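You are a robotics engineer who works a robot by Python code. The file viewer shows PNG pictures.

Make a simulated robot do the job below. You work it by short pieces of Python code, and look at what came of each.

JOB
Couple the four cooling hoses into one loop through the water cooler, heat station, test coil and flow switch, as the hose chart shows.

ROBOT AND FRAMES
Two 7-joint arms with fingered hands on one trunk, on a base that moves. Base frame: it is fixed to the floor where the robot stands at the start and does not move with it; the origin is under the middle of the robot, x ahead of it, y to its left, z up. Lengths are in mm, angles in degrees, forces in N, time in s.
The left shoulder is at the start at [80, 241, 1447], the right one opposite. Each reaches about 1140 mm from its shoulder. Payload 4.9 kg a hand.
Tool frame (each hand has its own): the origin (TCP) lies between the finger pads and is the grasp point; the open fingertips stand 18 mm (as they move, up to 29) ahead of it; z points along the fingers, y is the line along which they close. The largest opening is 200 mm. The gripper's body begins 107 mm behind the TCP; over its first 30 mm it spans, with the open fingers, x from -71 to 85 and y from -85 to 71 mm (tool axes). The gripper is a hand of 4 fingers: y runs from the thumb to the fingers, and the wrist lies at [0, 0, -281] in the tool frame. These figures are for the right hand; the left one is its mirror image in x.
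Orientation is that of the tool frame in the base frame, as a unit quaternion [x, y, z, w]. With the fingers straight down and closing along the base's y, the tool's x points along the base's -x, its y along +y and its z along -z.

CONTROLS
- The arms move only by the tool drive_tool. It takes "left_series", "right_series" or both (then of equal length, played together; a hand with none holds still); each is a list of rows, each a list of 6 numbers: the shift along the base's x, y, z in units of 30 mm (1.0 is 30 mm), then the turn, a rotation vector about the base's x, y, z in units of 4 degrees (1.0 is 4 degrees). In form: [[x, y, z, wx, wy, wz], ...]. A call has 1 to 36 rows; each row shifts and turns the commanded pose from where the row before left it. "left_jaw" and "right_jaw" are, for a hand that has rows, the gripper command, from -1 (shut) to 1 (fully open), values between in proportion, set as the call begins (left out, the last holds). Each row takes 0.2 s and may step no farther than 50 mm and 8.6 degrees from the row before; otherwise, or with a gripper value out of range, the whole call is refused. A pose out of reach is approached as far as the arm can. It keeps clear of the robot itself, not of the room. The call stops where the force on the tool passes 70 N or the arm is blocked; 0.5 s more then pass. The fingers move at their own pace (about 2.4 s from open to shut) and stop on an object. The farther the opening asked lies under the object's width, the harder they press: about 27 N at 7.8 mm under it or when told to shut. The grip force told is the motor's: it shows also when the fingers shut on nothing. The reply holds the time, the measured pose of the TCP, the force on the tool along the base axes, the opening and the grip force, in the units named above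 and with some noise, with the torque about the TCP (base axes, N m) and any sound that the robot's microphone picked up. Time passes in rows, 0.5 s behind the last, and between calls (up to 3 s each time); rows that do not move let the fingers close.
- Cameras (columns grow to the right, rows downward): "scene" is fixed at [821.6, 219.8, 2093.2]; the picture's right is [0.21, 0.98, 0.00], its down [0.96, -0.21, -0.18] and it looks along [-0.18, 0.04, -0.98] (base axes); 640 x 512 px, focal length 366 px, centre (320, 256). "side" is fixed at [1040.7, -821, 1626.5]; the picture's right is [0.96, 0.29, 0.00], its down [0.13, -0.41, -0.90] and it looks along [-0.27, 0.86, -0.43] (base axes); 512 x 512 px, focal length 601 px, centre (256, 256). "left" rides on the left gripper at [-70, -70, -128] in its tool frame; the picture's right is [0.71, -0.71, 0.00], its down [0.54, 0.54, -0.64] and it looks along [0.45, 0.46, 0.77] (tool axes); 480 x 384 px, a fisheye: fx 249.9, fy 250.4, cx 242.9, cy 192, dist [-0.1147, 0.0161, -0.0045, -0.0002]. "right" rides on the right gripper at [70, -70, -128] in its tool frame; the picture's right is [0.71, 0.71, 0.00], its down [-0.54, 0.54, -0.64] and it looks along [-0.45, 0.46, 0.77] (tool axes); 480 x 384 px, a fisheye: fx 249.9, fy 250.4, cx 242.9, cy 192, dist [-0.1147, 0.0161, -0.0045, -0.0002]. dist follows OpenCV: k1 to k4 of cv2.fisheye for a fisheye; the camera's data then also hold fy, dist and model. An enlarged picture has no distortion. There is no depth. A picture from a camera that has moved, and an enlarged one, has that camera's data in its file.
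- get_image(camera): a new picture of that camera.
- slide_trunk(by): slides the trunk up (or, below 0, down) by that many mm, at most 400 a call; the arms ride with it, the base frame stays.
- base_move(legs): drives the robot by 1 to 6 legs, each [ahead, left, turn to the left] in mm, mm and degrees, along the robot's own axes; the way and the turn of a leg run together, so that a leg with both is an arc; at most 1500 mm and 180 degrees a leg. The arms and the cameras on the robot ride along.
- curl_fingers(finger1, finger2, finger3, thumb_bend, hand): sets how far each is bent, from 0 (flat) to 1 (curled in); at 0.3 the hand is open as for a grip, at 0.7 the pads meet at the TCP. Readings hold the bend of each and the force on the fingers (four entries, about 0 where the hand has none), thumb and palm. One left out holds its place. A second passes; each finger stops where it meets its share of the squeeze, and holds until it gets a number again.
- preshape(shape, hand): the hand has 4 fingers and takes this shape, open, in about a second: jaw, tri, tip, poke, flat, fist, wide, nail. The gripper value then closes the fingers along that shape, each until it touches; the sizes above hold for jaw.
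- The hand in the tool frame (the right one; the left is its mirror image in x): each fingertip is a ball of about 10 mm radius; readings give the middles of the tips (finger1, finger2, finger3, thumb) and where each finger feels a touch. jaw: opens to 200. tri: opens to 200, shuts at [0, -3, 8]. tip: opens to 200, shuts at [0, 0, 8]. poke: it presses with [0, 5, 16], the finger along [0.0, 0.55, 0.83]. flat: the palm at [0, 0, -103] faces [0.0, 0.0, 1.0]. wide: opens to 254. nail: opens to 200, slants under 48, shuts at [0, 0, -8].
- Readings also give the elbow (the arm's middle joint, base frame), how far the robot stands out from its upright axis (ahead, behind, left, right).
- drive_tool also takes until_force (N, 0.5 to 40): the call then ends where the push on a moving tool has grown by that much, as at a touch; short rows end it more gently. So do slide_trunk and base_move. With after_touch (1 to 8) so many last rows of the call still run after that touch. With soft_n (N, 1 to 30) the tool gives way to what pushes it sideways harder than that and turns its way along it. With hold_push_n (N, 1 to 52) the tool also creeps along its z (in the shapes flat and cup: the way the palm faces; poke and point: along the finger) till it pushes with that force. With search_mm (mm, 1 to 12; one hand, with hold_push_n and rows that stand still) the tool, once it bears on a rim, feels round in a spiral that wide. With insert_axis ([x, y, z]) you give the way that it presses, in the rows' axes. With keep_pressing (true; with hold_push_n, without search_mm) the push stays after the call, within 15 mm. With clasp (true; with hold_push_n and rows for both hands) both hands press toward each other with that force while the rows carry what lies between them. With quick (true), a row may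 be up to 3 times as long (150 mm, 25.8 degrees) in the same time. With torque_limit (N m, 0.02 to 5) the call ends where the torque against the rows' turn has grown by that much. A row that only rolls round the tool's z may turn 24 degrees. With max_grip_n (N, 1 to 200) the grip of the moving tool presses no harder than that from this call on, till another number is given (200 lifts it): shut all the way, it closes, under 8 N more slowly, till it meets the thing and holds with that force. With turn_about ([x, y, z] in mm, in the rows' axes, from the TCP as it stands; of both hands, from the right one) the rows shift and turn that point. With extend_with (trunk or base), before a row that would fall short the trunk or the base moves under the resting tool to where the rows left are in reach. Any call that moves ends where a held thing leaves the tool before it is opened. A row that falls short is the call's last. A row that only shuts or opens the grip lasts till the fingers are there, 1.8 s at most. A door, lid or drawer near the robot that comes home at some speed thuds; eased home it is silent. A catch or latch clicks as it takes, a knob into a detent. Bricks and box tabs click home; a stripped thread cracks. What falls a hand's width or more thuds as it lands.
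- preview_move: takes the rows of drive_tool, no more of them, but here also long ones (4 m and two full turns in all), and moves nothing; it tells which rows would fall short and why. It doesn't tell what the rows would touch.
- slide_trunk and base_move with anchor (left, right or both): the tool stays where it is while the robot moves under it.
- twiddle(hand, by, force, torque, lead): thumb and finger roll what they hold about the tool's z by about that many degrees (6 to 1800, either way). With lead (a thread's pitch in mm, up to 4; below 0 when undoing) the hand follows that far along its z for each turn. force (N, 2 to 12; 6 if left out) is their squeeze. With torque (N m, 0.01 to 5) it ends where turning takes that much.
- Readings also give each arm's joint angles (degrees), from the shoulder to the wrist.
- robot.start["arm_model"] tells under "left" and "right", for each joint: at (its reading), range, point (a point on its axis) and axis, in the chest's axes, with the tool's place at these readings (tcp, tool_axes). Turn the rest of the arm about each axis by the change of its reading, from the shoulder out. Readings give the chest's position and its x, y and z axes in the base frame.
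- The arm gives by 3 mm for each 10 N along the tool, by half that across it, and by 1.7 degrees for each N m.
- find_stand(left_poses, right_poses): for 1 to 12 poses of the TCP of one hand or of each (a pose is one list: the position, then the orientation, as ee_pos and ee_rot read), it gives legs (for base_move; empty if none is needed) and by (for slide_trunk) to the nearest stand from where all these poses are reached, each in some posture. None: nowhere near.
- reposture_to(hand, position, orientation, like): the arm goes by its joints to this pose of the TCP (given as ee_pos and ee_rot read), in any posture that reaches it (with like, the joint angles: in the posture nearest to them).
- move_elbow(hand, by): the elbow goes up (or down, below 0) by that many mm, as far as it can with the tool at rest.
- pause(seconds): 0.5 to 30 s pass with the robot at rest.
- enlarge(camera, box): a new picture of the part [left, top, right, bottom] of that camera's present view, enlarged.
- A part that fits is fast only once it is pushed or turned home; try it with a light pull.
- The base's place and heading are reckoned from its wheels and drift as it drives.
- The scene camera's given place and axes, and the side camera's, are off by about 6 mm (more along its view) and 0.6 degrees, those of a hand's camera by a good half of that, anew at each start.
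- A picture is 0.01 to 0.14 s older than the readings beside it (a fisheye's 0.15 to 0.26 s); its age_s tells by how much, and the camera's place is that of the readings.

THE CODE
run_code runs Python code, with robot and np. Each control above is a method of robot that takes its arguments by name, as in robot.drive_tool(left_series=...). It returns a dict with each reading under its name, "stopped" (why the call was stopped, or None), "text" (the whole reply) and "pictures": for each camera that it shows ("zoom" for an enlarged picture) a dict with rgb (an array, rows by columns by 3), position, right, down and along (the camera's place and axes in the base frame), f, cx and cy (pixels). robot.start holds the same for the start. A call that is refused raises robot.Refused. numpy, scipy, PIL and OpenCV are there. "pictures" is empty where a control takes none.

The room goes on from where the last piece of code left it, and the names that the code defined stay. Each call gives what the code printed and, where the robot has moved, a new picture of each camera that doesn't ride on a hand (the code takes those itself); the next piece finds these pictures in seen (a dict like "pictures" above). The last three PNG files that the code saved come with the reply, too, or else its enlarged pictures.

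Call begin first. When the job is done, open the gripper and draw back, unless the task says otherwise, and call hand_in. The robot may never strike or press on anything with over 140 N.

Request:
begin()

```text
The code runs in /workdir/runs/start0.
t: 0.0
left_ee_pos: [292.3, 703.7, 1299.7]
left_ee_rot: [0.0, 1.0, -0.001, -0.002]
left_ft_force: [0.5, -1.1, 0.3]
left_ft_torque: [0.0, 0.0, -0.02]
left_gripper_width: 199.8
left_finger_force: 0.0
left_shape: jaw
left_bend: [0.3, 0.3, 0.3, 0.3]
left_finger forces: [0.1, 0.0, 0.1, 0.1, 0.0, 0.1]
left_fingertips: [[-110.5, -0.1, 8.0], [0.0, 110.3, 8.5], [110.3, -0.5, 8.4], [-0.7, -110.5, 8.9]]
left_joint angles: [8.7, 105.2, 82.1, 116.7, -106.9, -90.1, -36.6]
left_elbow: [498.5, 346.8, 1568.9]
right_ee_pos: [406.8, 36.7, 1326.4]
right_ee_rot: [0.0, 1.0, -0.001, 0.001]
right_ft_force: [-0.3, 1.5, -0.1]
right_ft_torque: [-0.02, -0.03, 0.01]
right_gripper_width: 199.9
right_finger_force: 0.1
right_shape: jaw
right_bend: [0.3, 0.3, 0.3, 0.3]
right_finger forces: [0.2, 0.0, 0.0, 0.0, 0.0, 0.1]
right_fingertips: [[109.1, 0.2, 8.4], [0.1, 109.2, 7.7], [-108.3, -0.4, 7.7], [-0.3, -109.2, 8.1]]
right_joint angles: [14.4, 84.7, -62.1, 128.1, 103.6, -115.1, 25.4]
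right_elbow: [522.9, -318.4, 1426.3]
trunk travel left (down, up): [-465.0, 375.0]
robot x, y, heading: [1.2, -3.3, -0.0]
stands out: [602.0, 300.0, 825.0, 402.0]
chest position: [6.7, 2.8, 1447.1]
chest axes: [[1.0, 0.0, -0.0043], [0.0, 1.0, -0.0017], [0.0043, 0.0017, 1.0]]
at 0 s; pictures: scene, side
```

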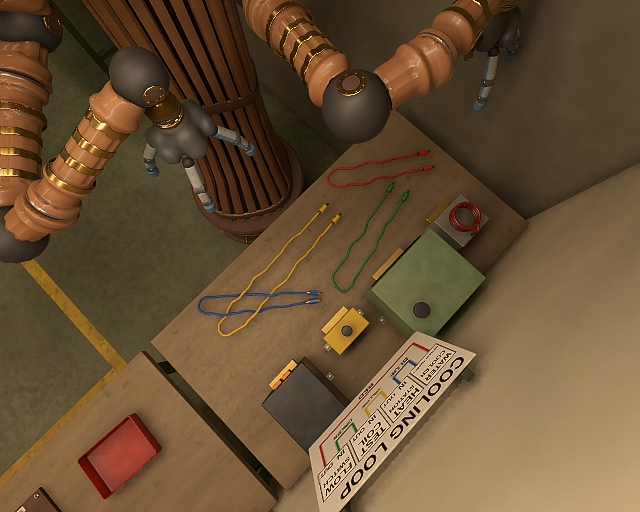

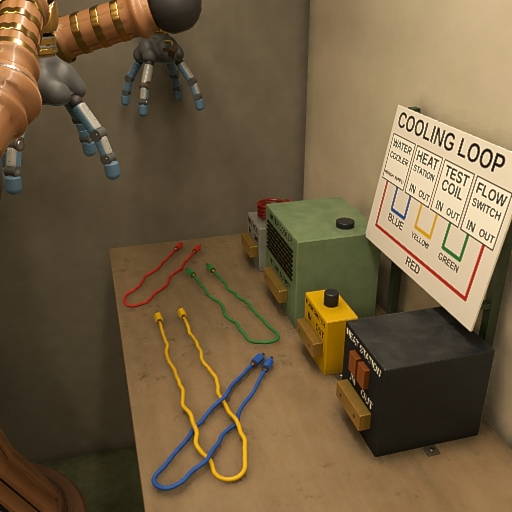

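```python
from PIL import Image
import cv2
def save(p,name):
    Image.fromarray(p['rgb']).save(name)
print(robot.start.keys())
r=robot.enlarge(camera='side',box=[360,100,512,340]); print(r['text']); save(r['pictures']['zoom'],'a.png')
r=robot.enlarge(camera='side',box=[230,180,400,350]); save(r['pictures']['zoom'],'b.png')
r=robot.enlarge(camera='side',box=[230,290,400,460]); save(r['pictures']['zoom'],'c.png')
print({k:(v if k!='rgb' else v.shape) for k,v in r['pictures']['zoom'].items()})
print(robot.start['arm_model'])
```

```text
dict_keys(['stopped', 'text', 't', 'left_ee_pos', 'left_ee_rot', 'left_ft_force', 'left_ft_torque', 'left_gripper_width', 'left_finger_force', 'left_shape', 'left_bend', 'left_finger forces', 'left_fingertips', 'left_joint angles', 'left_elbow', 'right_ee_pos', 'right_ee_rot', 'right_ft_force', 'right_ft_torque', 'right_gripper_width', 'right_finger_force', 'right_shape', 'right_bend', 'right_finger forces', 'right_fingertips', 'right_joint angles', 'right_elbow', 'trunk travel left (down, up)', 'robot x, y, heading', 'stands out', 'chest position', 'chest axes', 'pictures', 'arm_model'])
2.13 times; it has an f, cx and cy of its own
{'position': array([1040.7, -821. , 1626.5]), 'right': array([0.9556, 0.2946, 0.    ]), 'down': array([ 0.1273, -0.413 , -0.9018]), 'along': array([-0.2657,  0.8618, -0.4322]), 'f': 1809.4, 'cx': 78.3, 'cy': -102.4, 'age_s': 0.033, 'rgb': (512, 512, 3)}
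{'left': {'at': [8.74, 105.22, 82.08, 116.74, -106.93, -90.11, -36.55], 'range': [[-107.0, 107.0], [-66.0, 124.0], [-147.0, 147.0], [2.0, 147.0], [-164.0, 164.0], [-115.0, 115.0], [-172.0, 172.0]], 'point': [[73.3, 238.3, 111.2], [73.8, 238.5, 0.9], [201.6, 258.1, 36.7], [492.1, 344.2, 125.7], [445.2, 473.8, 138.0], [278.0, 699.4, 137.8], [278.6, 699.5, 67.8]], 'axis': [[-0.0043, -0.0017, 1.0], [0.1519, -0.9884, -0.001], [-0.9526, -0.1461, -0.2669], [-0.2402, -0.1772, 0.9544], [0.5954, -0.8034, 0.0007], [0.8034, 0.5954, 0.0075], [-0.0076, -0.0024, 1.0]], 'slides': [False, False, False, False, False, False, False], 'tcp': [280.2, 700.0, -142.9], 'tool_axes': [[-1.0, 0.0002, -0.0076], [0.0002, 1.0, 0.0024], [0.0076, 0.0024, -1.0]]}, 'right': {'at': [14.41, 84.73, -62.08, 128.11, 103.55, -115.11, 25.38], 'range': [[-107.0, 107.0], [-66.0, 124.0], [-147.0, 147.0], [2.0, 147.0], [-164.0, 164.0], [-115.0, 115.0], [-172.0, 172.0]], 'point': [[73.3, -243.5, 110.4], [73.8, -243.4, 0.1], [203.3, -276.6, -11.8], [516.0, -319.1, -19.9], [502.4, -197.7, 45.1], [392.5, 31.7, 163.9], [393.1, 31.9, 93.9]], 'axis': [[0.0043, 0.0017, -1.0], [-0.2488, -0.9686, -0.0027], [0.9648, -0.2476, -0.0881], [-0.0417, -0.4752, 0.8789], [-0.3914, 0.8171, 0.4232], [0.9035, 0.4286, 0.008], [0.0077, 0.0023, -1.0]], 'slides': [False, False, False, False, False, False, False], 'tcp': [394.7, 32.4, -116.8], 'tool_axes': [[-1.0, 0.0, -0.0077], [0.0, 1.0, 0.0023], [0.0077, 0.0023, -1.0]]}}
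at 0 s; pictures: a.png, b.png, c.png
```

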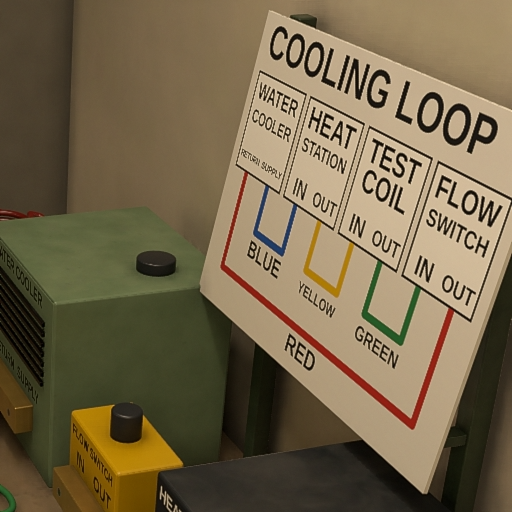

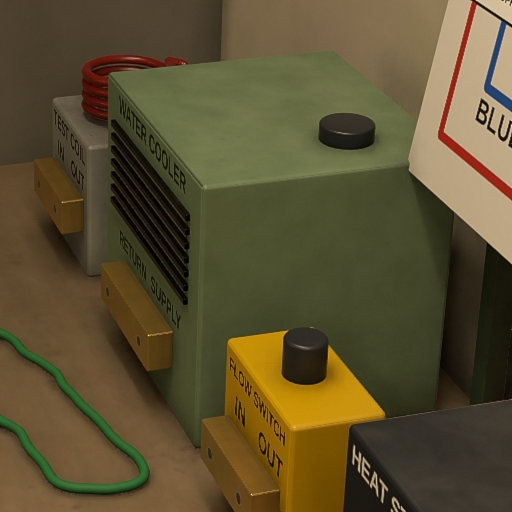

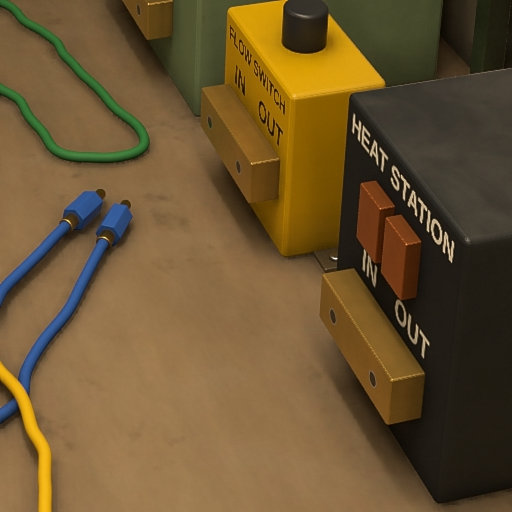

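```python
Z={}
def zoom(cam,box,name=None):
    r=robot.enlarge(camera=cam,box=box); p=r['pictures']['zoom']
    if name: save(p,name+'.png'); Z[name]=p
    return p
zoom('scene',[360,130,510,260],'a')
zoom('scene',[250,260,410,420],'b')
zoom('scene',[180,180,360,350],'c')
for k in 'abc': print({kk:(v if kk!='rgb' else v.shape) for kk,v in Z[k].items()})
```

```text
{'position': array([ 821.6,  219.8, 2093.2]), 'right': array([0.2141, 0.9768, 0.    ]), 'down': array([ 0.96  , -0.2104, -0.1849]), 'along': array([-0.1806,  0.0396, -0.9828]), 'f': 1439.8, 'cx': -132.9, 'cy': 496.2, 'age_s': 0.032, 'rgb': (512, 640, 3)}
{'position': array([ 821.6,  219.8, 2093.2]), 'right': array([0.2141, 0.9768, 0.    ]), 'down': array([ 0.96  , -0.2104, -0.1849]), 'along': array([-0.1806,  0.0396, -0.9828]), 'f': 1169.8, 'cx': 288.0, 'cy': -12.8, 'age_s': 0.032, 'rgb': (512, 640, 3)}
{'position': array([ 821.6,  219.8, 2093.2]), 'right': array([0.2141, 0.9768, 0.    ]), 'down': array([ 0.96  , -0.2104, -0.1849]), 'along': array([-0.1806,  0.0396, -0.9828]), 'f': 1101.0, 'cx': 470.6, 'cy': 228.9, 'age_s': 0.032, 'rgb': (512, 640, 3)}
at 0 s; pictures: a.png, b.png, c.png
```

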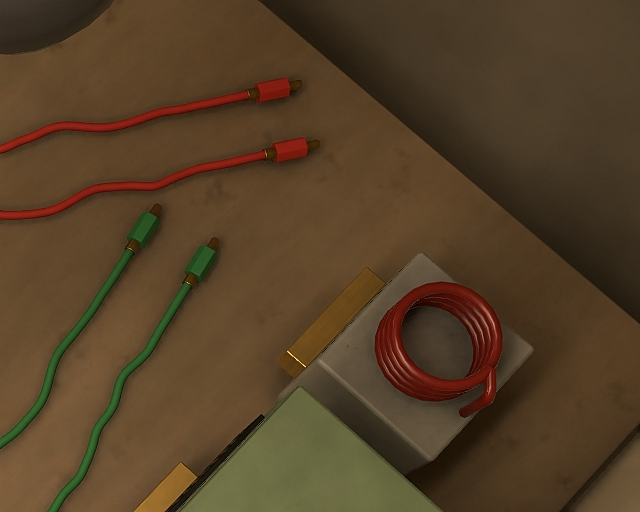

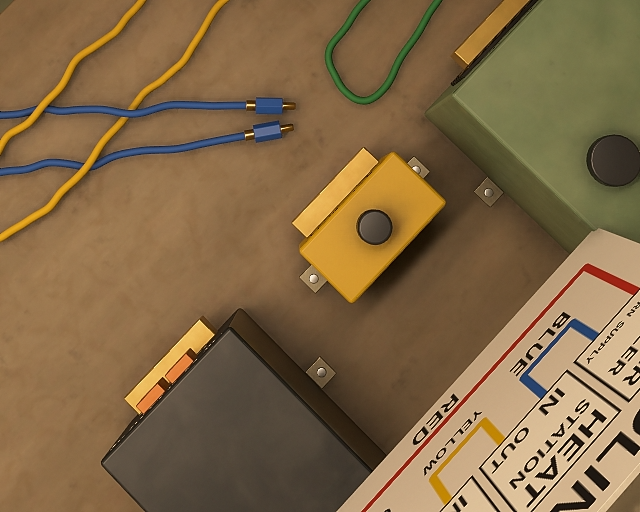

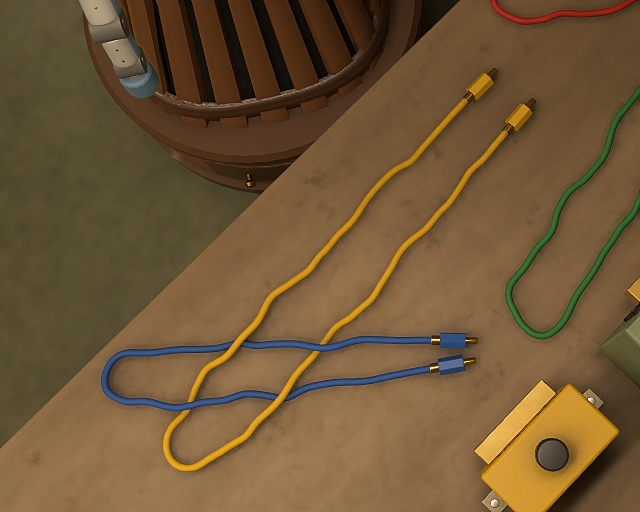

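```python
from scipy.spatial.transform import Rotation as Rot
np.set_printoptions(precision=1,suppress=True,linewidth=160)
def ray(p,u,v):
    f=p['f']; fy=p.get('fy',f)
    x=(u-p['cx'])/f; y=(v-p['cy'])/fy
    if 'dist' in p and p['dist'] is not None and np.any(np.array(p['dist'])!=0):
        pts=cv2.fisheye.undistortPoints(np.array([[[u,v]]],float),np.array([[f,0,p['cx']],[0,fy,p['cy']],[0,0,1]]),np.array(p['dist'],float))
        x,y=pts[0,0]
    d=np.array(p['right'])*x+np.array(p['down'])*y+np.array(p['along'])
    return np.array(p['position'],float),d/np.linalg.norm(d)
def tri(*obs):
    A=np.zeros((3,3));b=np.zeros(3);rs=[]
    for p,u,v in obs:
        o,d=ray(p,u,v);M=np.eye(3)-np.outer(d,d);A+=M;b+=M@o;rs.append((o,M))
    X=np.linalg.solve(A,b)
    return X,np.array([np.linalg.norm(M@(X-o)) for o,M in rs])
def onz(p,u,v,z):
    o,d=ray(p,u,v);return o+d*(z-o[2])/d[2]
def proj(p,X):
    q=np.array(X,float)-p['position'];c=np.array([q@p['right'],q@p['down'],q@p['along']])
    x,y=c[0]/c[2],c[1]/c[2]
    if 'dist' in p and p['dist'] is not None:
        r=np.hypot(x,y);th=np.arctan2(np.hypot(c[0],c[1]),c[2]);k=p['dist']
        td=th*(1+k[0]*th**2+k[1]*th**4+k[2]*th**6+k[3]*th**8)
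        n=np.hypot(c[0],c[1])+1e-12
        x,y=c[0]/n*td,c[1]/n*td
    return np.array([p['cx']+p['f']*x,p['cy']+p.get('fy',p['f'])*y])
S=robot.start['pictures']['scene'];D=robot.start['pictures']['side']
sb=zoom('side',[230,180,400,350]);sc=zoom('side',[230,290,400,460])
print('blue1',tri((Z['b'],268,105),(sc,84,209)))
print('blue2',tri((Z['b'],266,131),(sc,114,222)))
print('flow knob',tri((Z['b'],374,227),(sb,305,339)))
print('cool knob',tri((Z['b'],612,160),(sb,346,123)))
print('red1',tri((Z['a'],273,90),(D,178,247)))
print('red2',tri((Z['a'],290,150),(D,196,249)))
print('green1',tri((Z['a'],143,230),(D,192,273)))
print('green2',tri((Z['a'],202,263),(D,211,269)))
print('y1',tri((Z['c'],480,86),(D,159,317)))
print('y2',tri((Z['c'],519,117),(D,182,313)))
print('heat corner',tri((Z['b'],102,462),(sc,468,240)))
print('heat corner2',tri((Z['b'],231,329),(sc,349,96)))
print('heat block',tri((Z['b'],124,398),(sc,389,380)),tri((Z['b'],201,318),(sc,320,274)))
print('flow block',tri((Z['b'],292,223),(sc,250,165)),tri((Z['b'],365,149),(sc,201,88)))
print('table corner',tri((S,396,110),(D,110,249)))
print('cooler top',tri((Z['a'],302,387),(sb,108,73)))
zoom('scene',[190,270,270,340],'a')
zoom('side',[140,390,270,500],'b')
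zoom('side',[140,230,240,330],'c')
```

```text
blue1 (array([717.9, 223.1, 851.3]), array([5., 5.]))
blue2 (array([743.6, 215.1, 850.7]), array([4.4, 4.4]))
flow knob (array([ 860. ,  293.4, 1004.5]), array([4.4, 4.4]))
cool knob (array([ 847.8,  498.9, 1087. ]), array([5.8, 5.8]))
red1 (array([305.5, 721.6, 848.9]), array([6.6, 6.6]))
red2 (array([366.4, 720.4, 850.6]), array([6.3, 6.3]))
green1 (array([414. , 569.9, 849.5]), array([8., 8.]))
green2 (array([454.4, 615.2, 846. ]), array([7.6, 7.6]))
y1 (array([434.6, 318.5, 854. ]), array([5.1, 5.1]))
y2 (array([480.4, 354.8, 852.5]), array([4.7, 4.7]))
heat corner (array([1001.5,   17.8, 1028.6]), array([3.8, 3.8]))
heat corner2 (array([ 915.8,  148.8, 1027.6]), array([2.3, 2.3]))
heat block (array([966.5,  27.5, 914.5]), array([2.6, 2.6])) (array([909.8, 114.9, 914.4]), array([2.8, 2.8]))
flow block (array([840.8, 221.1, 914.9]), array([3.5, 3.5])) (array([785.2, 307.7, 916.5]), array([3., 3.]))
table corner (array([102.5, 672.2, 834.5]), array([0.2, 0.2]))
cooler top (array([ 627.4,  590.4, 1072. ]), array([4.8, 4.8]))
at 0 s; pictures: a.png, b.png, c.png
```

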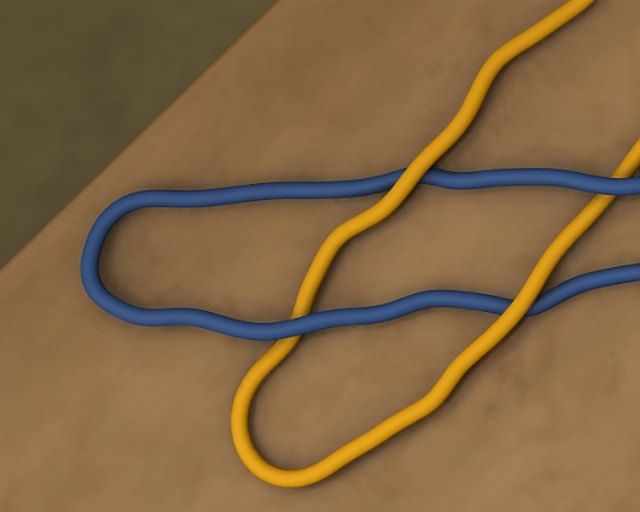

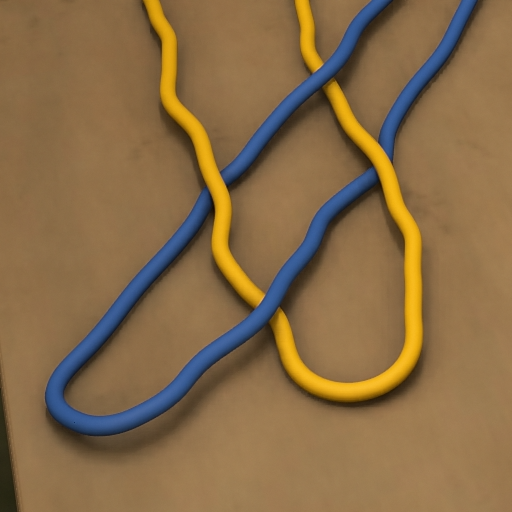

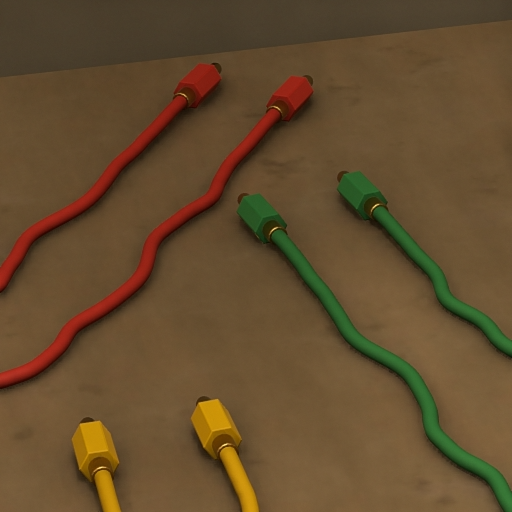

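```python
A0=np.radians(33.0)
nv=np.array([np.cos(A0),np.sin(A0),0]);tv=np.array([-np.sin(A0),np.cos(A0),0]);zv=np.array([0,0,1.])
B=np.stack([nv,tv,zv],1)
def T(p): return B.T@np.array(p,float)
def W(q): return B@np.array(q,float)
# wall corner: vertical line
for uv in [(528,218),(640,165)]:
    o,d=ray(S,*uv)
    for uv2 in [(304,190),(312,2)]:
        o2,d2=ray(D,*uv2)
        s=np.linalg.solve(np.stack([d[:2],-d2[:2]],1),(o2-o)[:2]);print('corner',T(o+s[0]*d))
for uv in [(396,110),(528,223),(152,342),(285,489)]: print('table',T(onz(S,*uv,840)))
r=robot.preshape(shape='tip',hand='right');print(r['text'])
zoom('side',[0,50,170,220],'a')
r=robot.get_image(camera='right');save(r['pictures']['right'],'b.png')
r=robot.get_image(camera='left');save(r['pictures']['left'],'c.png')
print({k:(v if k!='rgb' else v.shape) for k,v in r['pictures']['left'].items()})
```

```text
corner [ 879.7  -52.1 1756.5]
corner [ 860.6 -108.9 1847.2]
corner [ 914.1   38.9 1785.8]
corner [ 884.2  -46.8 1873.1]
table [453.4 504.7 840. ]
table [1084.5  507.9  840. ]
table [ 449.2 -697.6  840. ]
table [1084.4 -697.4  840. ]
t: 0.9
left_ee_pos: [292.3, 703.2, 1299.5]
left_ee_rot: [0.0, 1.0, -0.001, -0.002]
left_ft_force: [0.8, -0.8, 0.3]
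left_ft_torque: [0.0, 0.04, 0.02]
left_gripper_width: 199.8
left_finger_force: 0.1
left_shape: jaw
left_bend: [0.3, 0.3, 0.3, 0.3]
left_finger forces: [0.0, 0.1, 0.1, 0.1, 0.1, 0.1]
left_fingertips: [[-110.5, -0.1, 8.0], [0.0, 110.3, 8.5], [110.3, -0.5, 8.4], [-0.7, -110.5, 8.9]]
left_joint angles: [8.7, 105.2, 82.1, 116.8, -107.0, -90.1, -36.5]
left_elbow: [496.4, 346.3, 1569.1]
right_ee_pos: [406.8, 36.3, 1326.8]
right_ee_rot: [0.0, 1.0, -0.001, 0.0]
right_ft_force: [-0.6, 0.5, 0.3]
right_ft_torque: [-0.01, 0.0, 0.0]
right_gripper_width: 199.9
right_finger_force: 0.0
right_shape: tip
right_bend: [0.0, 0.3, 0.0, 0.3]
right_finger forces: [0.0, 0.0, 0.0, 0.0, 0.1, 0.1]
right_fingertips: [[140.4, 0.2, -7.3], [0.1, 109.2, 7.7], [-140.2, 0.3, -8.3], [-0.3, -109.2, 8.1]]
right_joint angles: [14.4, 84.8, -62.0, 128.1, 103.7, -115.2, 25.4]
right_elbow: [522.9, -318.4, 1426.3]
trunk travel left (down, up): [-465.0, 375.0]
robot x, y, heading: [1.2, -3.3, -0.0]
stands out: [602.0, 300.0, 825.0, 402.0]
chest position: [6.7, 2.8, 1447.1]
chest axes: [[1.0, 0.0, -0.0043], [0.0, 1.0, -0.0017], [0.0043, 0.0017, 1.0]]
{'position': array([ 361. ,  635.2, 1426.2]), 'right': array([-0.7, -0.7,  0. ]), 'down': array([-0.5,  0.5,  0.6]), 'along': array([-0.5,  0.5, -0.8]), 'f': 249.9, 'cx': 242.9, 'cy': 192.0, 'fy': 250.4, 'dist': array([-0.1,  0. , -0. , -0. ]), 'model': 'fisheye', 'age_s': 0.205, 'rgb': (384, 480, 3)}
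at 1 s; pictures: scene, side, a.png, b.png, c.png
```

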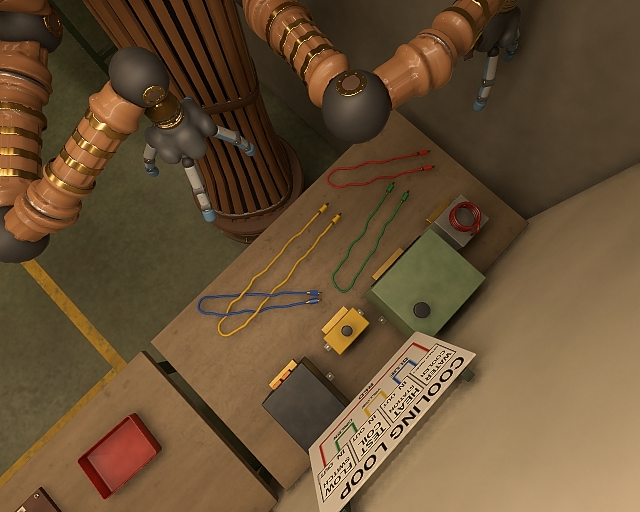

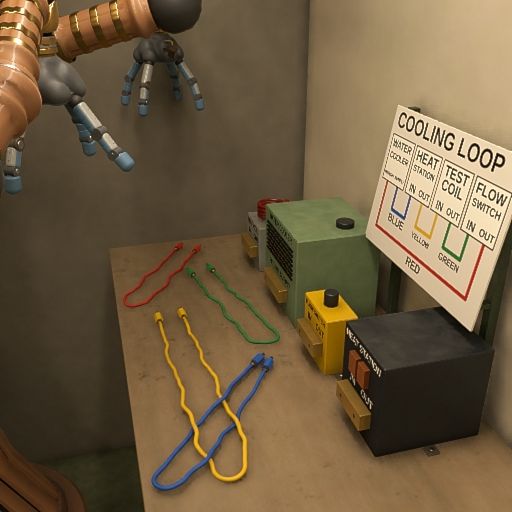

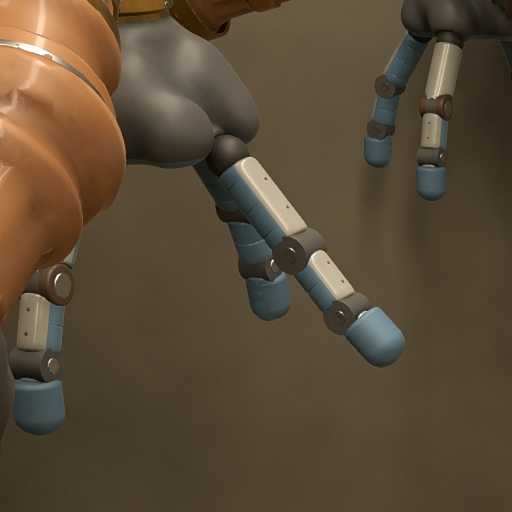

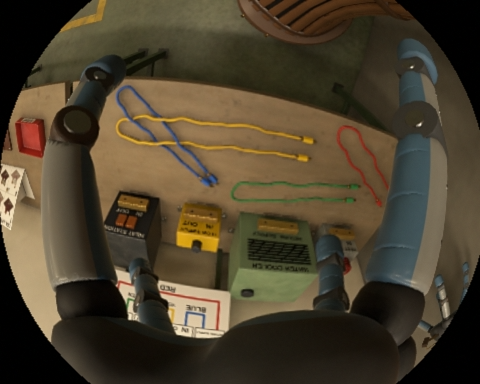

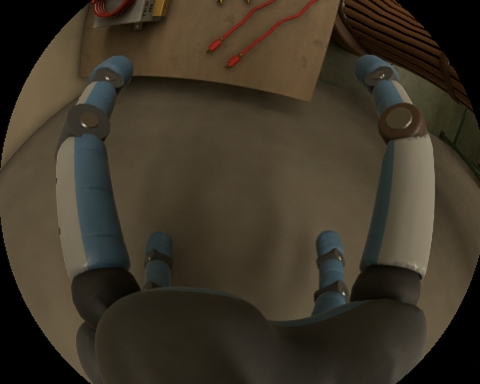

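```python
for uv in [(40,462),(135,455)]: print('wall floor',T(onz(D,*uv,0)))
for b in [0.15,0.4,0.5,0.6,0.7,0.8,0.9,1.0]:
    r=robot.curl_fingers(finger1=b,hand='right');print(b,r['right_bend'],r['right_fingertips'][0],r['right_finger forces'])
zoom('side',[0,50,170,220],'a')
r=robot.get_image(camera='right');save(r['pictures']['right'],'b.png')
r=robot.curl_fingers(finger3=1.0,hand='right');print(r['right_bend'],r['right_fingertips'],r['right_finger forces'])
r=robot.get_image(camera='right');save(r['pictures']['right'],'c.png')
```

```text
wall floor [119.  550.7   0. ]
wall floor [456.1 491.2  -0. ]
0.15 [0.0, 0.3, 0.0, 0.3] [144.7, 0.1, -11.6] [0.1, 0.0, 0.1, 0.0, 0.0, 0.0]
0.4 [0.23, 0.3, 0.0, 0.3] [119.5, -0.2, 3.9] [0.0, 0.0, 0.0, 0.1, 0.0, 0.0]
0.5 [0.41, 0.3, 0.0, 0.3] [80.2, 0.1, 13.9] [0.0, 0.0, 0.0, 0.0, 0.1, 0.0]
0.6 [0.58, 0.3, 0.0, 0.31] [37.9, -0.4, 8.3] [0.0, 0.0, 0.1, 0.0, 0.0, 0.1]
0.7 [0.67, 0.3, 0.0, 0.31] [15.3, 0.1, 9.7] [0.1, 0.0, 0.0, 0.0, 0.1, 0.0]
0.8 [0.8, 0.3, 0.0, 0.32] [-10.1, -0.2, -10.5] [0.0, 0.1, 0.0, 0.1, 0.1, 0.1]
0.9 [0.89, 0.3, 0.0, 0.32] [-21.8, 0.8, -31.7] [0.1, 0.1, 0.0, 0.0, 0.0, 0.0]
1.0 [1.0, 0.3, 0.0, 0.32] [-26.1, 0.4, -56.0] [0.0, 0.0, 0.0, 0.0, 0.0, 0.0]
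[1.0, 0.3, 0.32, 0.32] [[-26.3, 0.0, -56.7], [0.1, 109.2, 7.7], [-102.9, -0.5, 11.4], [-0.3, -109.2, 8.1]] [0.0, 0.0, 0.0, 0.0, 0.0, 0.0]
at 12 s; pictures: scene, side, a.png, b.png, c.png
```

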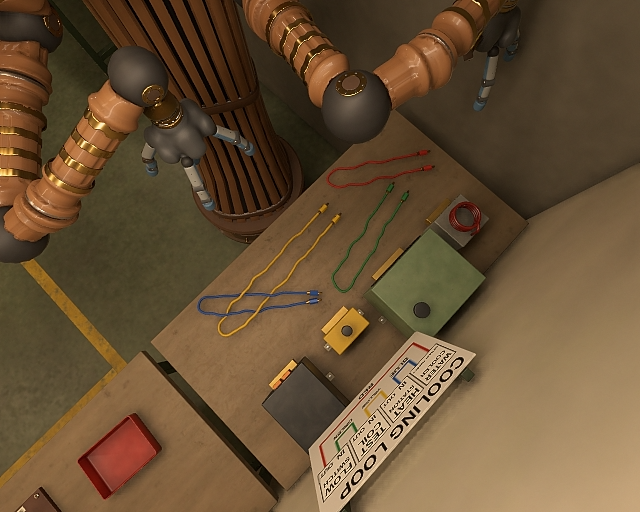

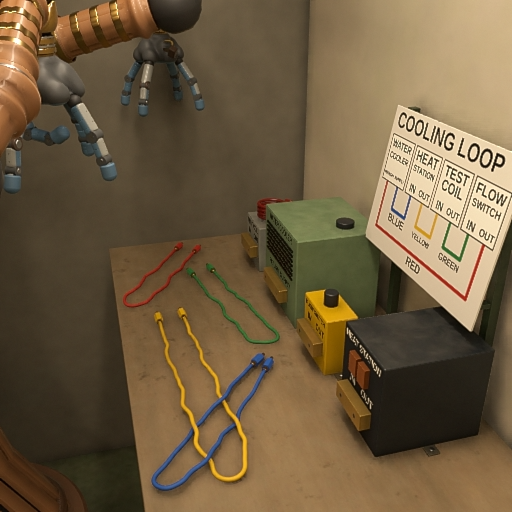

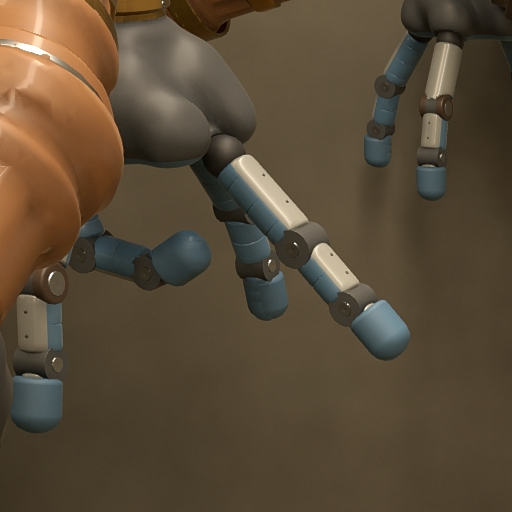

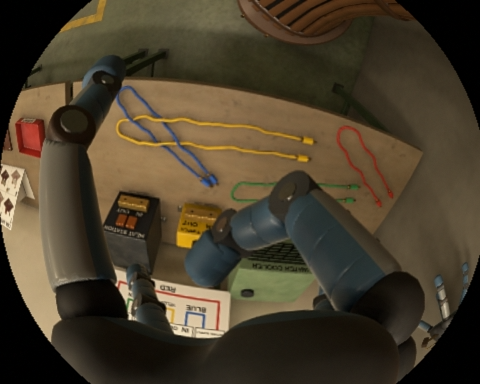

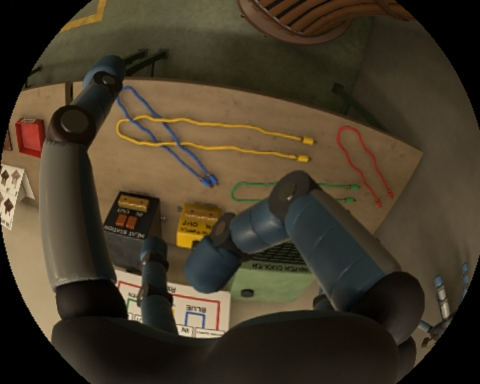

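```python
for i in range(3):
    r=robot.curl_fingers(finger3=1.0,hand='right');print(r['right_bend'],r['right_fingertips'],r['right_finger forces'])
zoom('side',[0,50,170,220],'a')
for i in range(2):
    r=robot.curl_fingers(finger2=0.6,thumb_bend=0.6,hand='right');print(r['right_bend'],r['right_fingertips'],r['right_finger forces'],r['right_gripper_width'])
zoom('side',[0,50,170,220],'b')
r=robot.get_image(camera='right');save(r['pictures']['right'],'c.png')
```

```text
[1.0, 0.3, 0.54, 0.32] [[-26.3, 0.0, -56.7], [0.1, 109.2, 7.7], [-45.8, -0.9, 14.5], [-0.3, -109.2, 8.1]] [0.0, 0.0, 0.0, 0.1, 0.0, 0.0]
[1.0, 0.3, 0.79, 0.32] [[-26.3, 0.0, -56.7], [0.1, 109.2, 7.7], [5.5, 0.4, -11.2], [-0.3, -109.2, 8.1]] [0.0, 0.0, 0.0, 0.0, 0.1, 0.1]
[1.0, 0.3, 0.87, 0.32] [[-25.5, -0.4, -59.6], [0.1, 109.2, 7.7], [17.4, 0.9, -26.1], [-0.3, -109.2, 8.1]] [0.0, 0.0, 0.0, 0.0, 0.0, 0.0]
[1.0, 0.5, 0.88, 0.6] [[-25.2, 0.8, -60.4], [-0.6, 57.7, 14.6], [17.5, -0.4, -28.3], [-0.1, -34.7, 8.1]] [0.0, 0.1, 0.0, 0.0, 0.0, 0.0] 65.6
[1.0, 0.6, 0.88, 0.61] [[-25.2, 0.8, -60.4], [-0.7, 35.0, 8.1], [17.5, -0.4, -28.3], [-0.7, -29.2, 4.3]] [0.0, 0.0, 0.0, 0.0, 0.0, 0.1] 61.0
at 19 s; pictures: scene, side, a.png, b.png, c.png
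```

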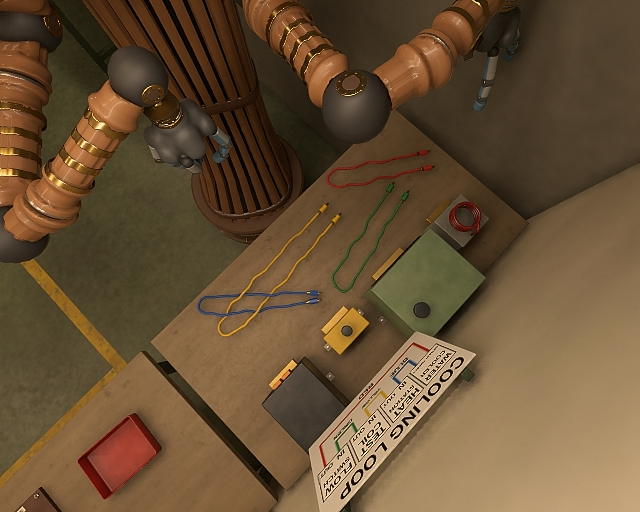

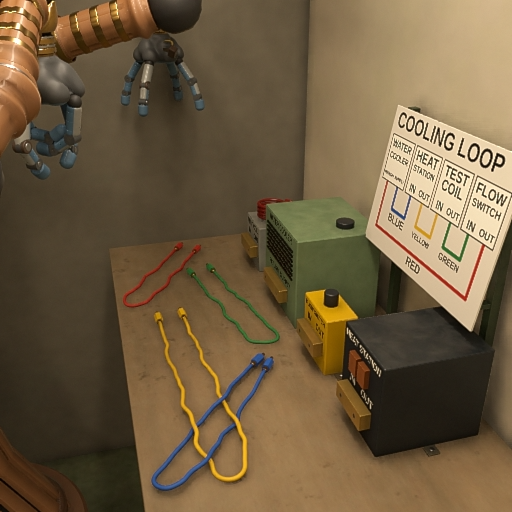

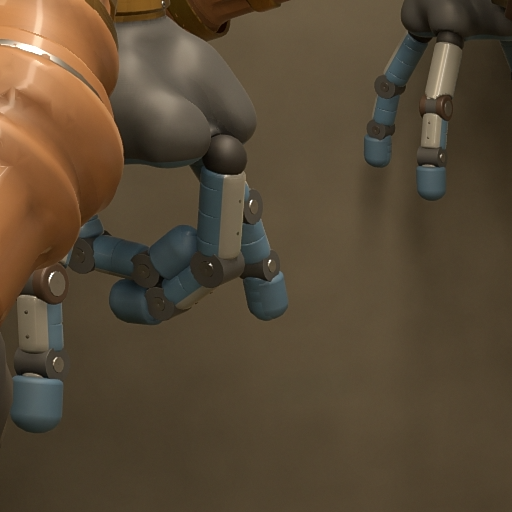

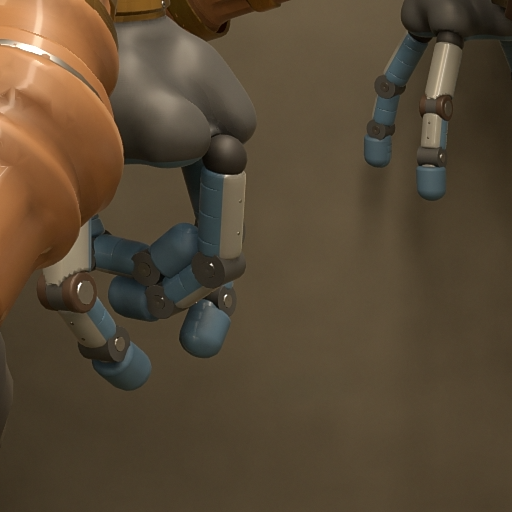

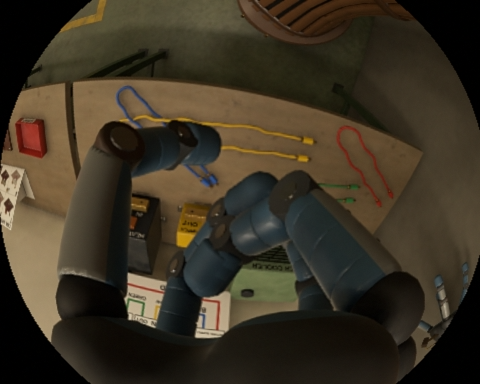

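```python
def still(hand,n=3,**kw):
    return robot.drive_tool(**{hand+'_series':[[0]*6]*n},**kw)
def hs(r,h='right'): print(r[h+'_shape'],r[h+'_bend'],r[h+'_fingertips'],r[h+'_finger forces'],'w',r[h+'_gripper_width'],'F',r[h+'_finger_force'])
for i in range(3): r=robot.curl_fingers(finger3=0.3,finger2=0.3,thumb_bend=0.3,hand='right')
for i in range(3): r=robot.curl_fingers(finger1=0.3,hand='right')
hs(r)
ims=[]
for sh in ['poke','fist','flat','tri','nail','tip']:
    r=robot.preshape(shape=sh,hand='right');r=robot.pause(seconds=2);print(sh);hs(r)
    if sh in('tri','nail','tip'):
        r=still('right',10,right_jaw=-0.8);r=robot.pause(seconds=1);hs(r)
    ims.append(zoom('side',[0,60,150,210])['rgb'])
    r=robot.preshape(shape='jaw',hand='right');r=robot.pause(seconds=2)
Image.fromarray(np.vstack([np.hstack(ims[:3]),np.hstack(ims[3:])])).save('a.png')
```

```text
fingers [0.34, 0.3, 0.3, 0.31] [[99.0, 0.1, 9.8], [0.0, 108.6, 7.7], [-109.9, 0.1, 8.0], [0.6, -110.3, 8.4]] [0.0, 0.0, 0.0, 0.1, 0.1, 0.0] w 133.2 F 0.1
poke
poke [0.75, 0.75, 0.75, 0.81] [[33.4, -0.8, -39.0], [1.0, 34.0, -37.9], [-34.1, 0.0, -38.7], [0.5, -0.3, 7.6]] [0.0, 0.0, 0.1, 0.0, 0.1, 0.0] w 0.1 F 0.2
fist
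fist [0.77, 0.78, 0.77, 1.0] [[7.4, -6.3, -13.3], [-2.0, 2.3, -12.9], [-4.6, -9.1, -13.1], [-0.3, 2.8, -30.3]] [0.0, 0.0, 0.0, 0.1, 0.0, 0.1] w 0.0 F 0.0
flat
flat [0.57, 0.56, 0.57, 0.77] [[32.3, 5.5, 19.1], [-1.3, 34.8, 19.3], [-32.1, 4.0, 18.9], [0.9, 26.1, -8.8]] [0.0, 0.1, 0.0, 0.0, 0.0, 0.1] w 195.6 F 0.0
tri
tri [0.3, 0.3, 0.3, 0.3] [[109.5, 0.1, 8.5], [0.5, 109.9, 7.8], [-110.0, -0.1, 7.6], [1.0, -110.6, 8.0]] [0.0, 0.1, 0.0, 0.0, 0.0, 0.1] w 199.3 F 0.1
tri [0.66, 0.66, 0.66, 0.66] [[18.7, 0.0, 8.3], [-0.6, 19.0, 8.0], [-18.7, -0.3, 8.2], [-1.0, -19.4, 7.9]] [0.0, 0.1, 0.0, 0.0, 0.0, 0.1] w 19.6 F 0.0
nail
nail [0.0, 0.3, 0.0, 0.3] [[146.1, -0.5, -13.1], [-0.5, 109.0, 7.7], [-146.8, -0.2, -12.8], [0.0, -109.5, 7.8]] [0.0, 0.1, 0.0, 0.1, 0.0, 0.0] w 199.4 F 0.2
nail [0.0, 0.72, 0.0, 0.61] [[145.2, 0.4, -13.6], [-0.4, 19.1, -7.9], [-146.8, -0.2, -12.8], [-0.4, -19.7, -7.5]] [0.0, 0.0, 0.0, 0.0, 0.1, 0.1] w 19.5 F 0.0
tip
tip [0.0, 0.3, 0.0, 0.3] [[143.8, 0.4, -11.0], [-0.3, 109.1, 7.6], [-146.6, 0.3, -13.5], [0.1, -110.3, 8.6]] [0.0, 0.1, 0.0, 0.0, 0.1, 0.0] w 199.9 F 0.0
tip [0.0, 0.66, 0.0, 0.66] [[146.1, 0.0, -12.2], [0.0, 18.7, 8.3], [-146.6, 0.3, -13.5], [-0.3, -20.0, 8.0]] [0.1, 0.0, 0.0, 0.1, 0.0, 0.0] w 19.6 F 0.2
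at 81 s; pictures: scene, side, a.png
```

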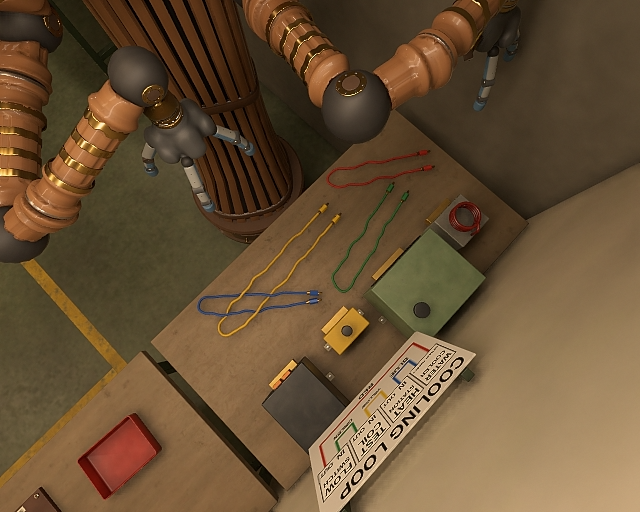

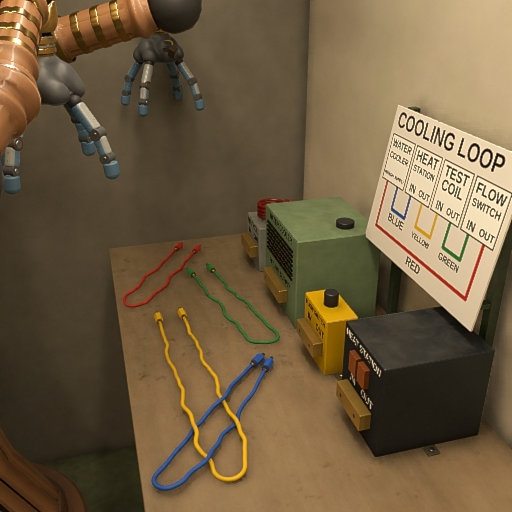

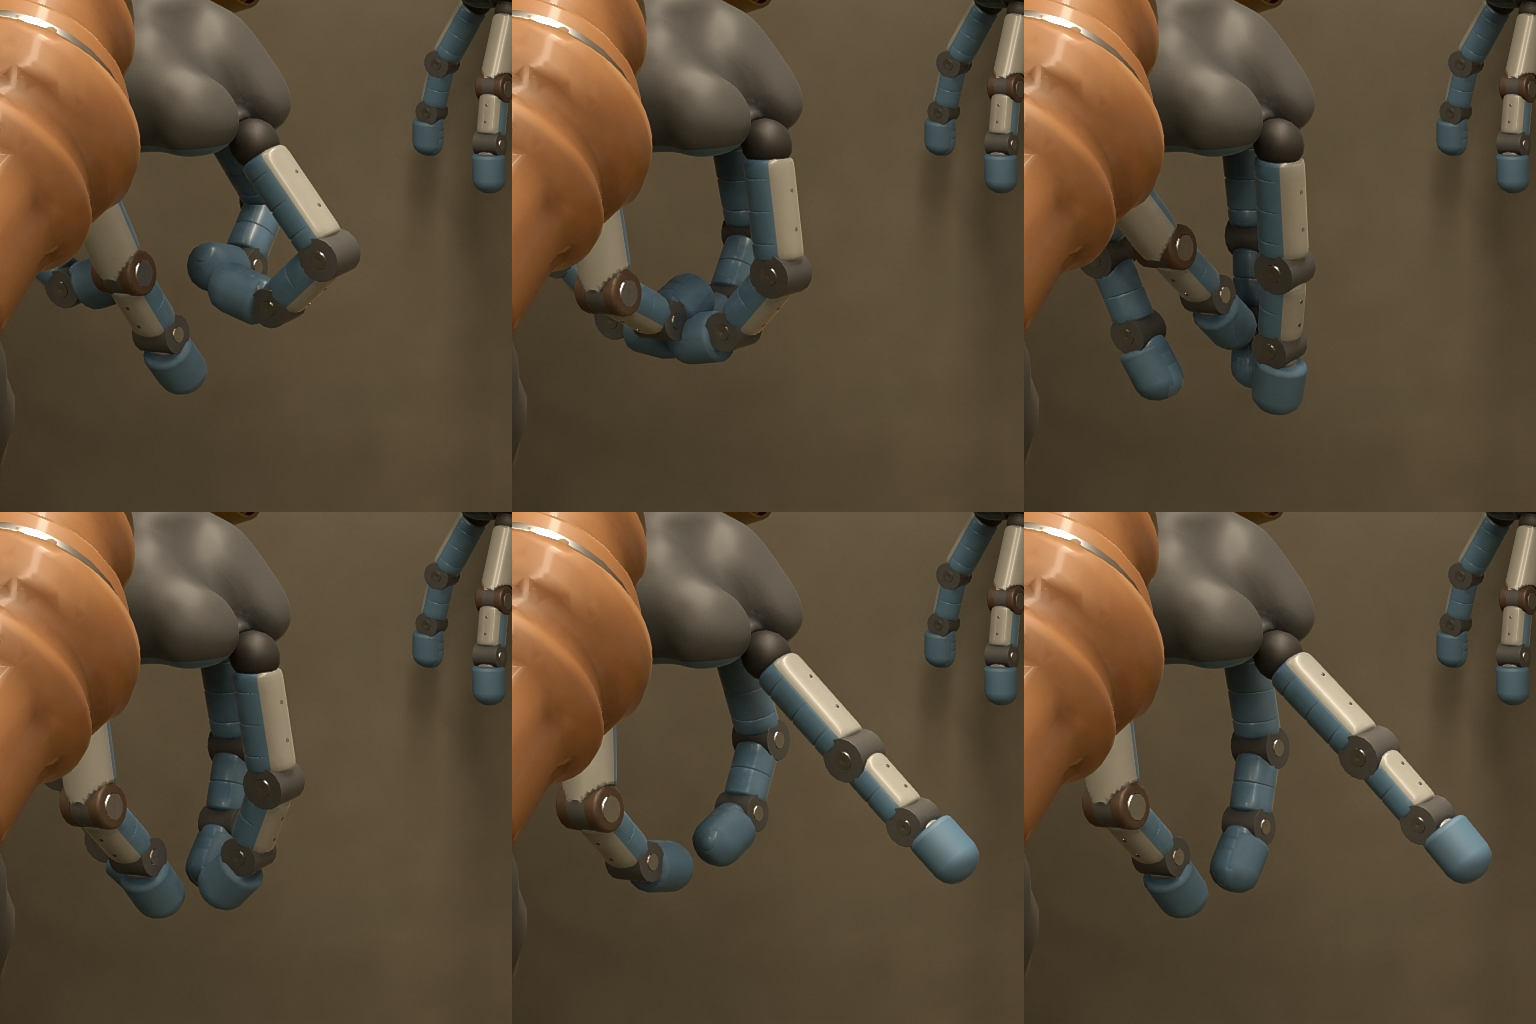

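```python
zoom('scene',[260,0,420,200],'a')
r=robot.get_image(camera='right');Z['rc']=r['pictures']['right']
r=robot.enlarge(camera='right',box=[280,10,440,190]);Z['b']=r['pictures']['zoom'];save(Z['b'],'b.png')
zoom('side',[0,340,170,512],'c')
```

```text
at 81 s; pictures: a.png, b.png, c.png
```

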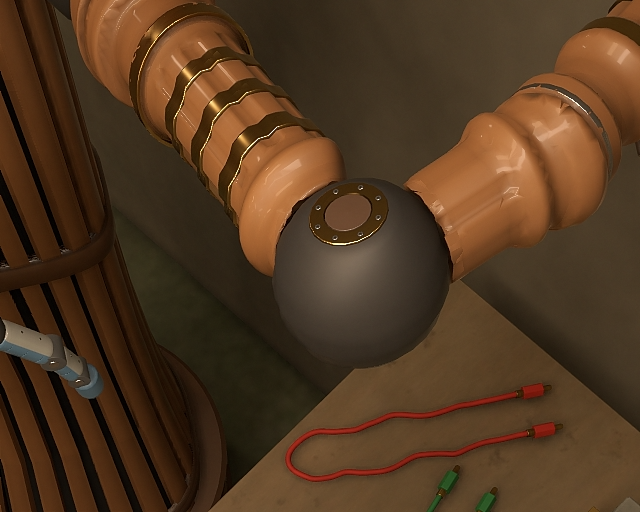

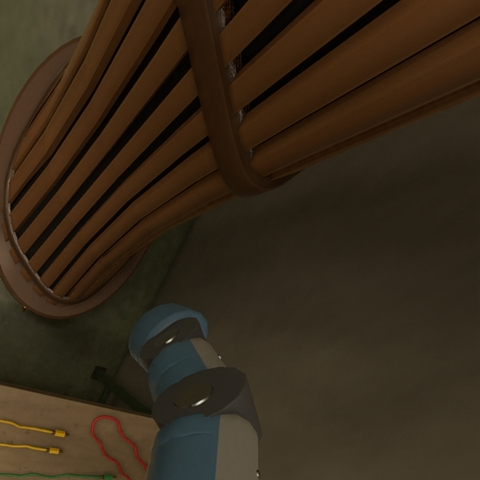

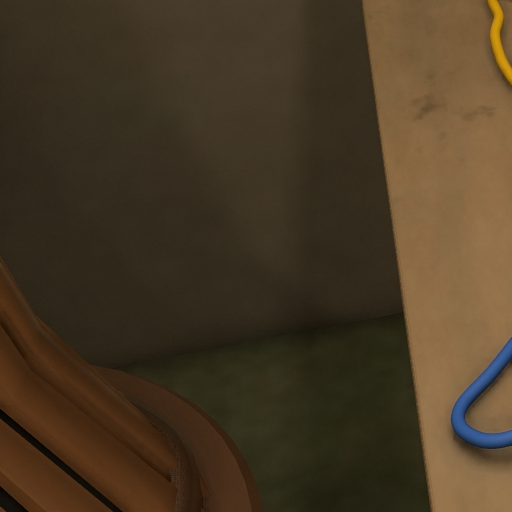

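```python
print(T(onz(Z['a'],120,215,0)),T(onz(Z['a'],325,392,0)),T(onz(Z['c'],120,363,0)),T(onz(Z['c'],400,314,0)),T(onz(Z['b'],190,228,0)))
last={'r':robot.pause(seconds=0.5)}
def upd(r): last['r']=r; return r
def pose(h,r=None):
    r=r or last['r'];return np.array(r[h+'_ee_pos'],float),Rot.from_quat(r[h+'_ee_rot']).as_matrix()
def ori(psi,th,roll=0):
    # psi: plug heading rel. to bench normal; th: lean back; roll about plug axis
    p=A0+np.radians(psi);t=np.radians(th)
    a=np.array([np.cos(p),np.sin(p),0]);y=np.cross(zv,a);z=np.sin(t)*a-np.cos(t)*zv
    R=np.stack([np.cross(y,z),y,z],1)
    return Rot.from_rotvec(a*np.radians(roll)).as_matrix()@R
def rows_to(p0,R0,p1,R1,step=25,astep=5,nmin=1):
    dp=np.array(p1)-p0;w=np.degrees(Rot.from_matrix(R1@R0.T).as_rotvec())
    n=max(nmin,int(np.ceil(max(np.linalg.norm(dp)/step,np.linalg.norm(w)/astep))))
    return [list(map(float,np.r_[dp/n/30,w/n/4]))]*n
def rep(h,r=None):
    r=r or last['r'];p,R=pose(h,r)
    print(h,'t',r['t'],'TCP(ntz)',T(p),'F',T(r[h+'_ft_force']),'elb',T(r[h+'_elbow']),'q',np.array(r[h+'_joint angles']).round(),'stop',r['stopped'])
def sounds(r):
    ks=[l for l in r['text'].split('\n') if not any(l.startswith(x) for x in('t:','left_','right_','trunk travel','robot x','stands out','chest '))]
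    if ks: print('  >>',ks)
def go(h,p1,R1=None,step=25,astep=5,show=True,**kw):
    p0,R0=pose(h)
    if R1 is None:R1=R0
    rows=rows_to(p0,R0,p1,R1,step,astep)
    for i in range(0,len(rows),36):
        r=upd(robot.drive_tool(**{h+'_series':rows[i:i+36]},**kw));sounds(r)
        if r['stopped']:break
    if show:rep(h)
    return r
def prev(h,*poses):
    p0,R0=pose(h);rows=[]
    for p1,R1 in poses:
        rows+=rows_to(p0,R0,p1,R1,200,30);p0,R0=np.array(p1),R1
    r=robot.preview_move(**{h+'_series':rows});print(r['text'])
p,R=pose('left')
prev('left',(np.array([400,480,1330.]),R))
print(last['r']['text'])
```

```text
[-518.4  552.2    0. ] [175.7 570.3   0. ] [120.1 550.7   0. ] [458.7 541.6   0. ] [-126.5  557.6    0. ]
left hand would fall short: row 2 (row 2: the arm would meet the other arm; short by 21.0 mm and 0.0 degrees; another posture of the arm reaches the last pose; with extend_with the robot looks for a place from which the rows are in reach)
left fingertips at the last pose, as now bent (base frame): [[508.0, 480.0, 1322.0], [398.0, 590.0, 1322.0], [288.0, 480.0, 1322.0], [398.0, 370.0, 1322.0]]
t: 81.6
left_ee_pos: [292.3, 703.2, 1299.5]
left_ee_rot: [0.0, 1.0, -0.001, -0.002]
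left_ft_force: [0.2, 0.8, 0.3]
left_mean force: [-0.03, 0.44, 0.04]
left_ft_torque: [0.04, 0.0, -0.04]
left_gripper_width: 199.8
left_finger_force: 0.0
left_shape: jaw
left_bend: [0.3, 0.3, 0.3, 0.3]
left_finger forces: [0.0, 0.1, 0.0, 0.0, 0.0, 0.1]
left_fingertips: [[-110.5, -0.1, 8.0], [0.0, 110.3, 8.5], [110.3, -0.5, 8.4], [-0.7, -110.5, 8.9]]
left_joint angles: [8.7, 105.2, 82.1, 116.8, -107.0, -90.1, -36.5]
left_elbow: [496.4, 346.3, 1569.1]
right_ee_pos: [405.6, 35.2, 1326.4]
right_ee_rot: [0.0, 1.0, -0.001, 0.0]
right_ft_force: [0.1, 0.6, -0.2]
right_mean force: [-0.2, 0.05, 0.32]
right_ft_torque: [-0.03, -0.03, -0.01]
right_gripper_width: 199.3
right_finger_force: 0.0
right_shape: jaw
right_bend: [0.3, 0.3, 0.3, 0.3]
right_finger forces: [0.0, 0.0, 0.0, 0.0, 0.0, 0.0]
right_fingertips: [[110.1, -0.1, 8.6], [0.0, 110.0, 8.1], [-109.7, 0.3, 8.0], [-0.1, -110.2, 8.1]]
right_joint angles: [14.5, 84.8, -61.9, 128.3, 103.8, -115.2, 25.5]
right_elbow: [520.6, -317.7, 1421.6]
trunk travel left (down, up): [-465.0, 375.0]
robot x, y, heading: [1.2, -3.3, -0.0]
stands out: [602.0, 300.0, 825.0, 403.0]
chest position: [6.7, 2.8, 1447.1]
chest axes: [[1.0, 0.0, -0.0043], [0.0, 1.0, -0.0017], [0.0043, 0.0017, 1.0]]
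at 82 s; pictures: scene, side
```

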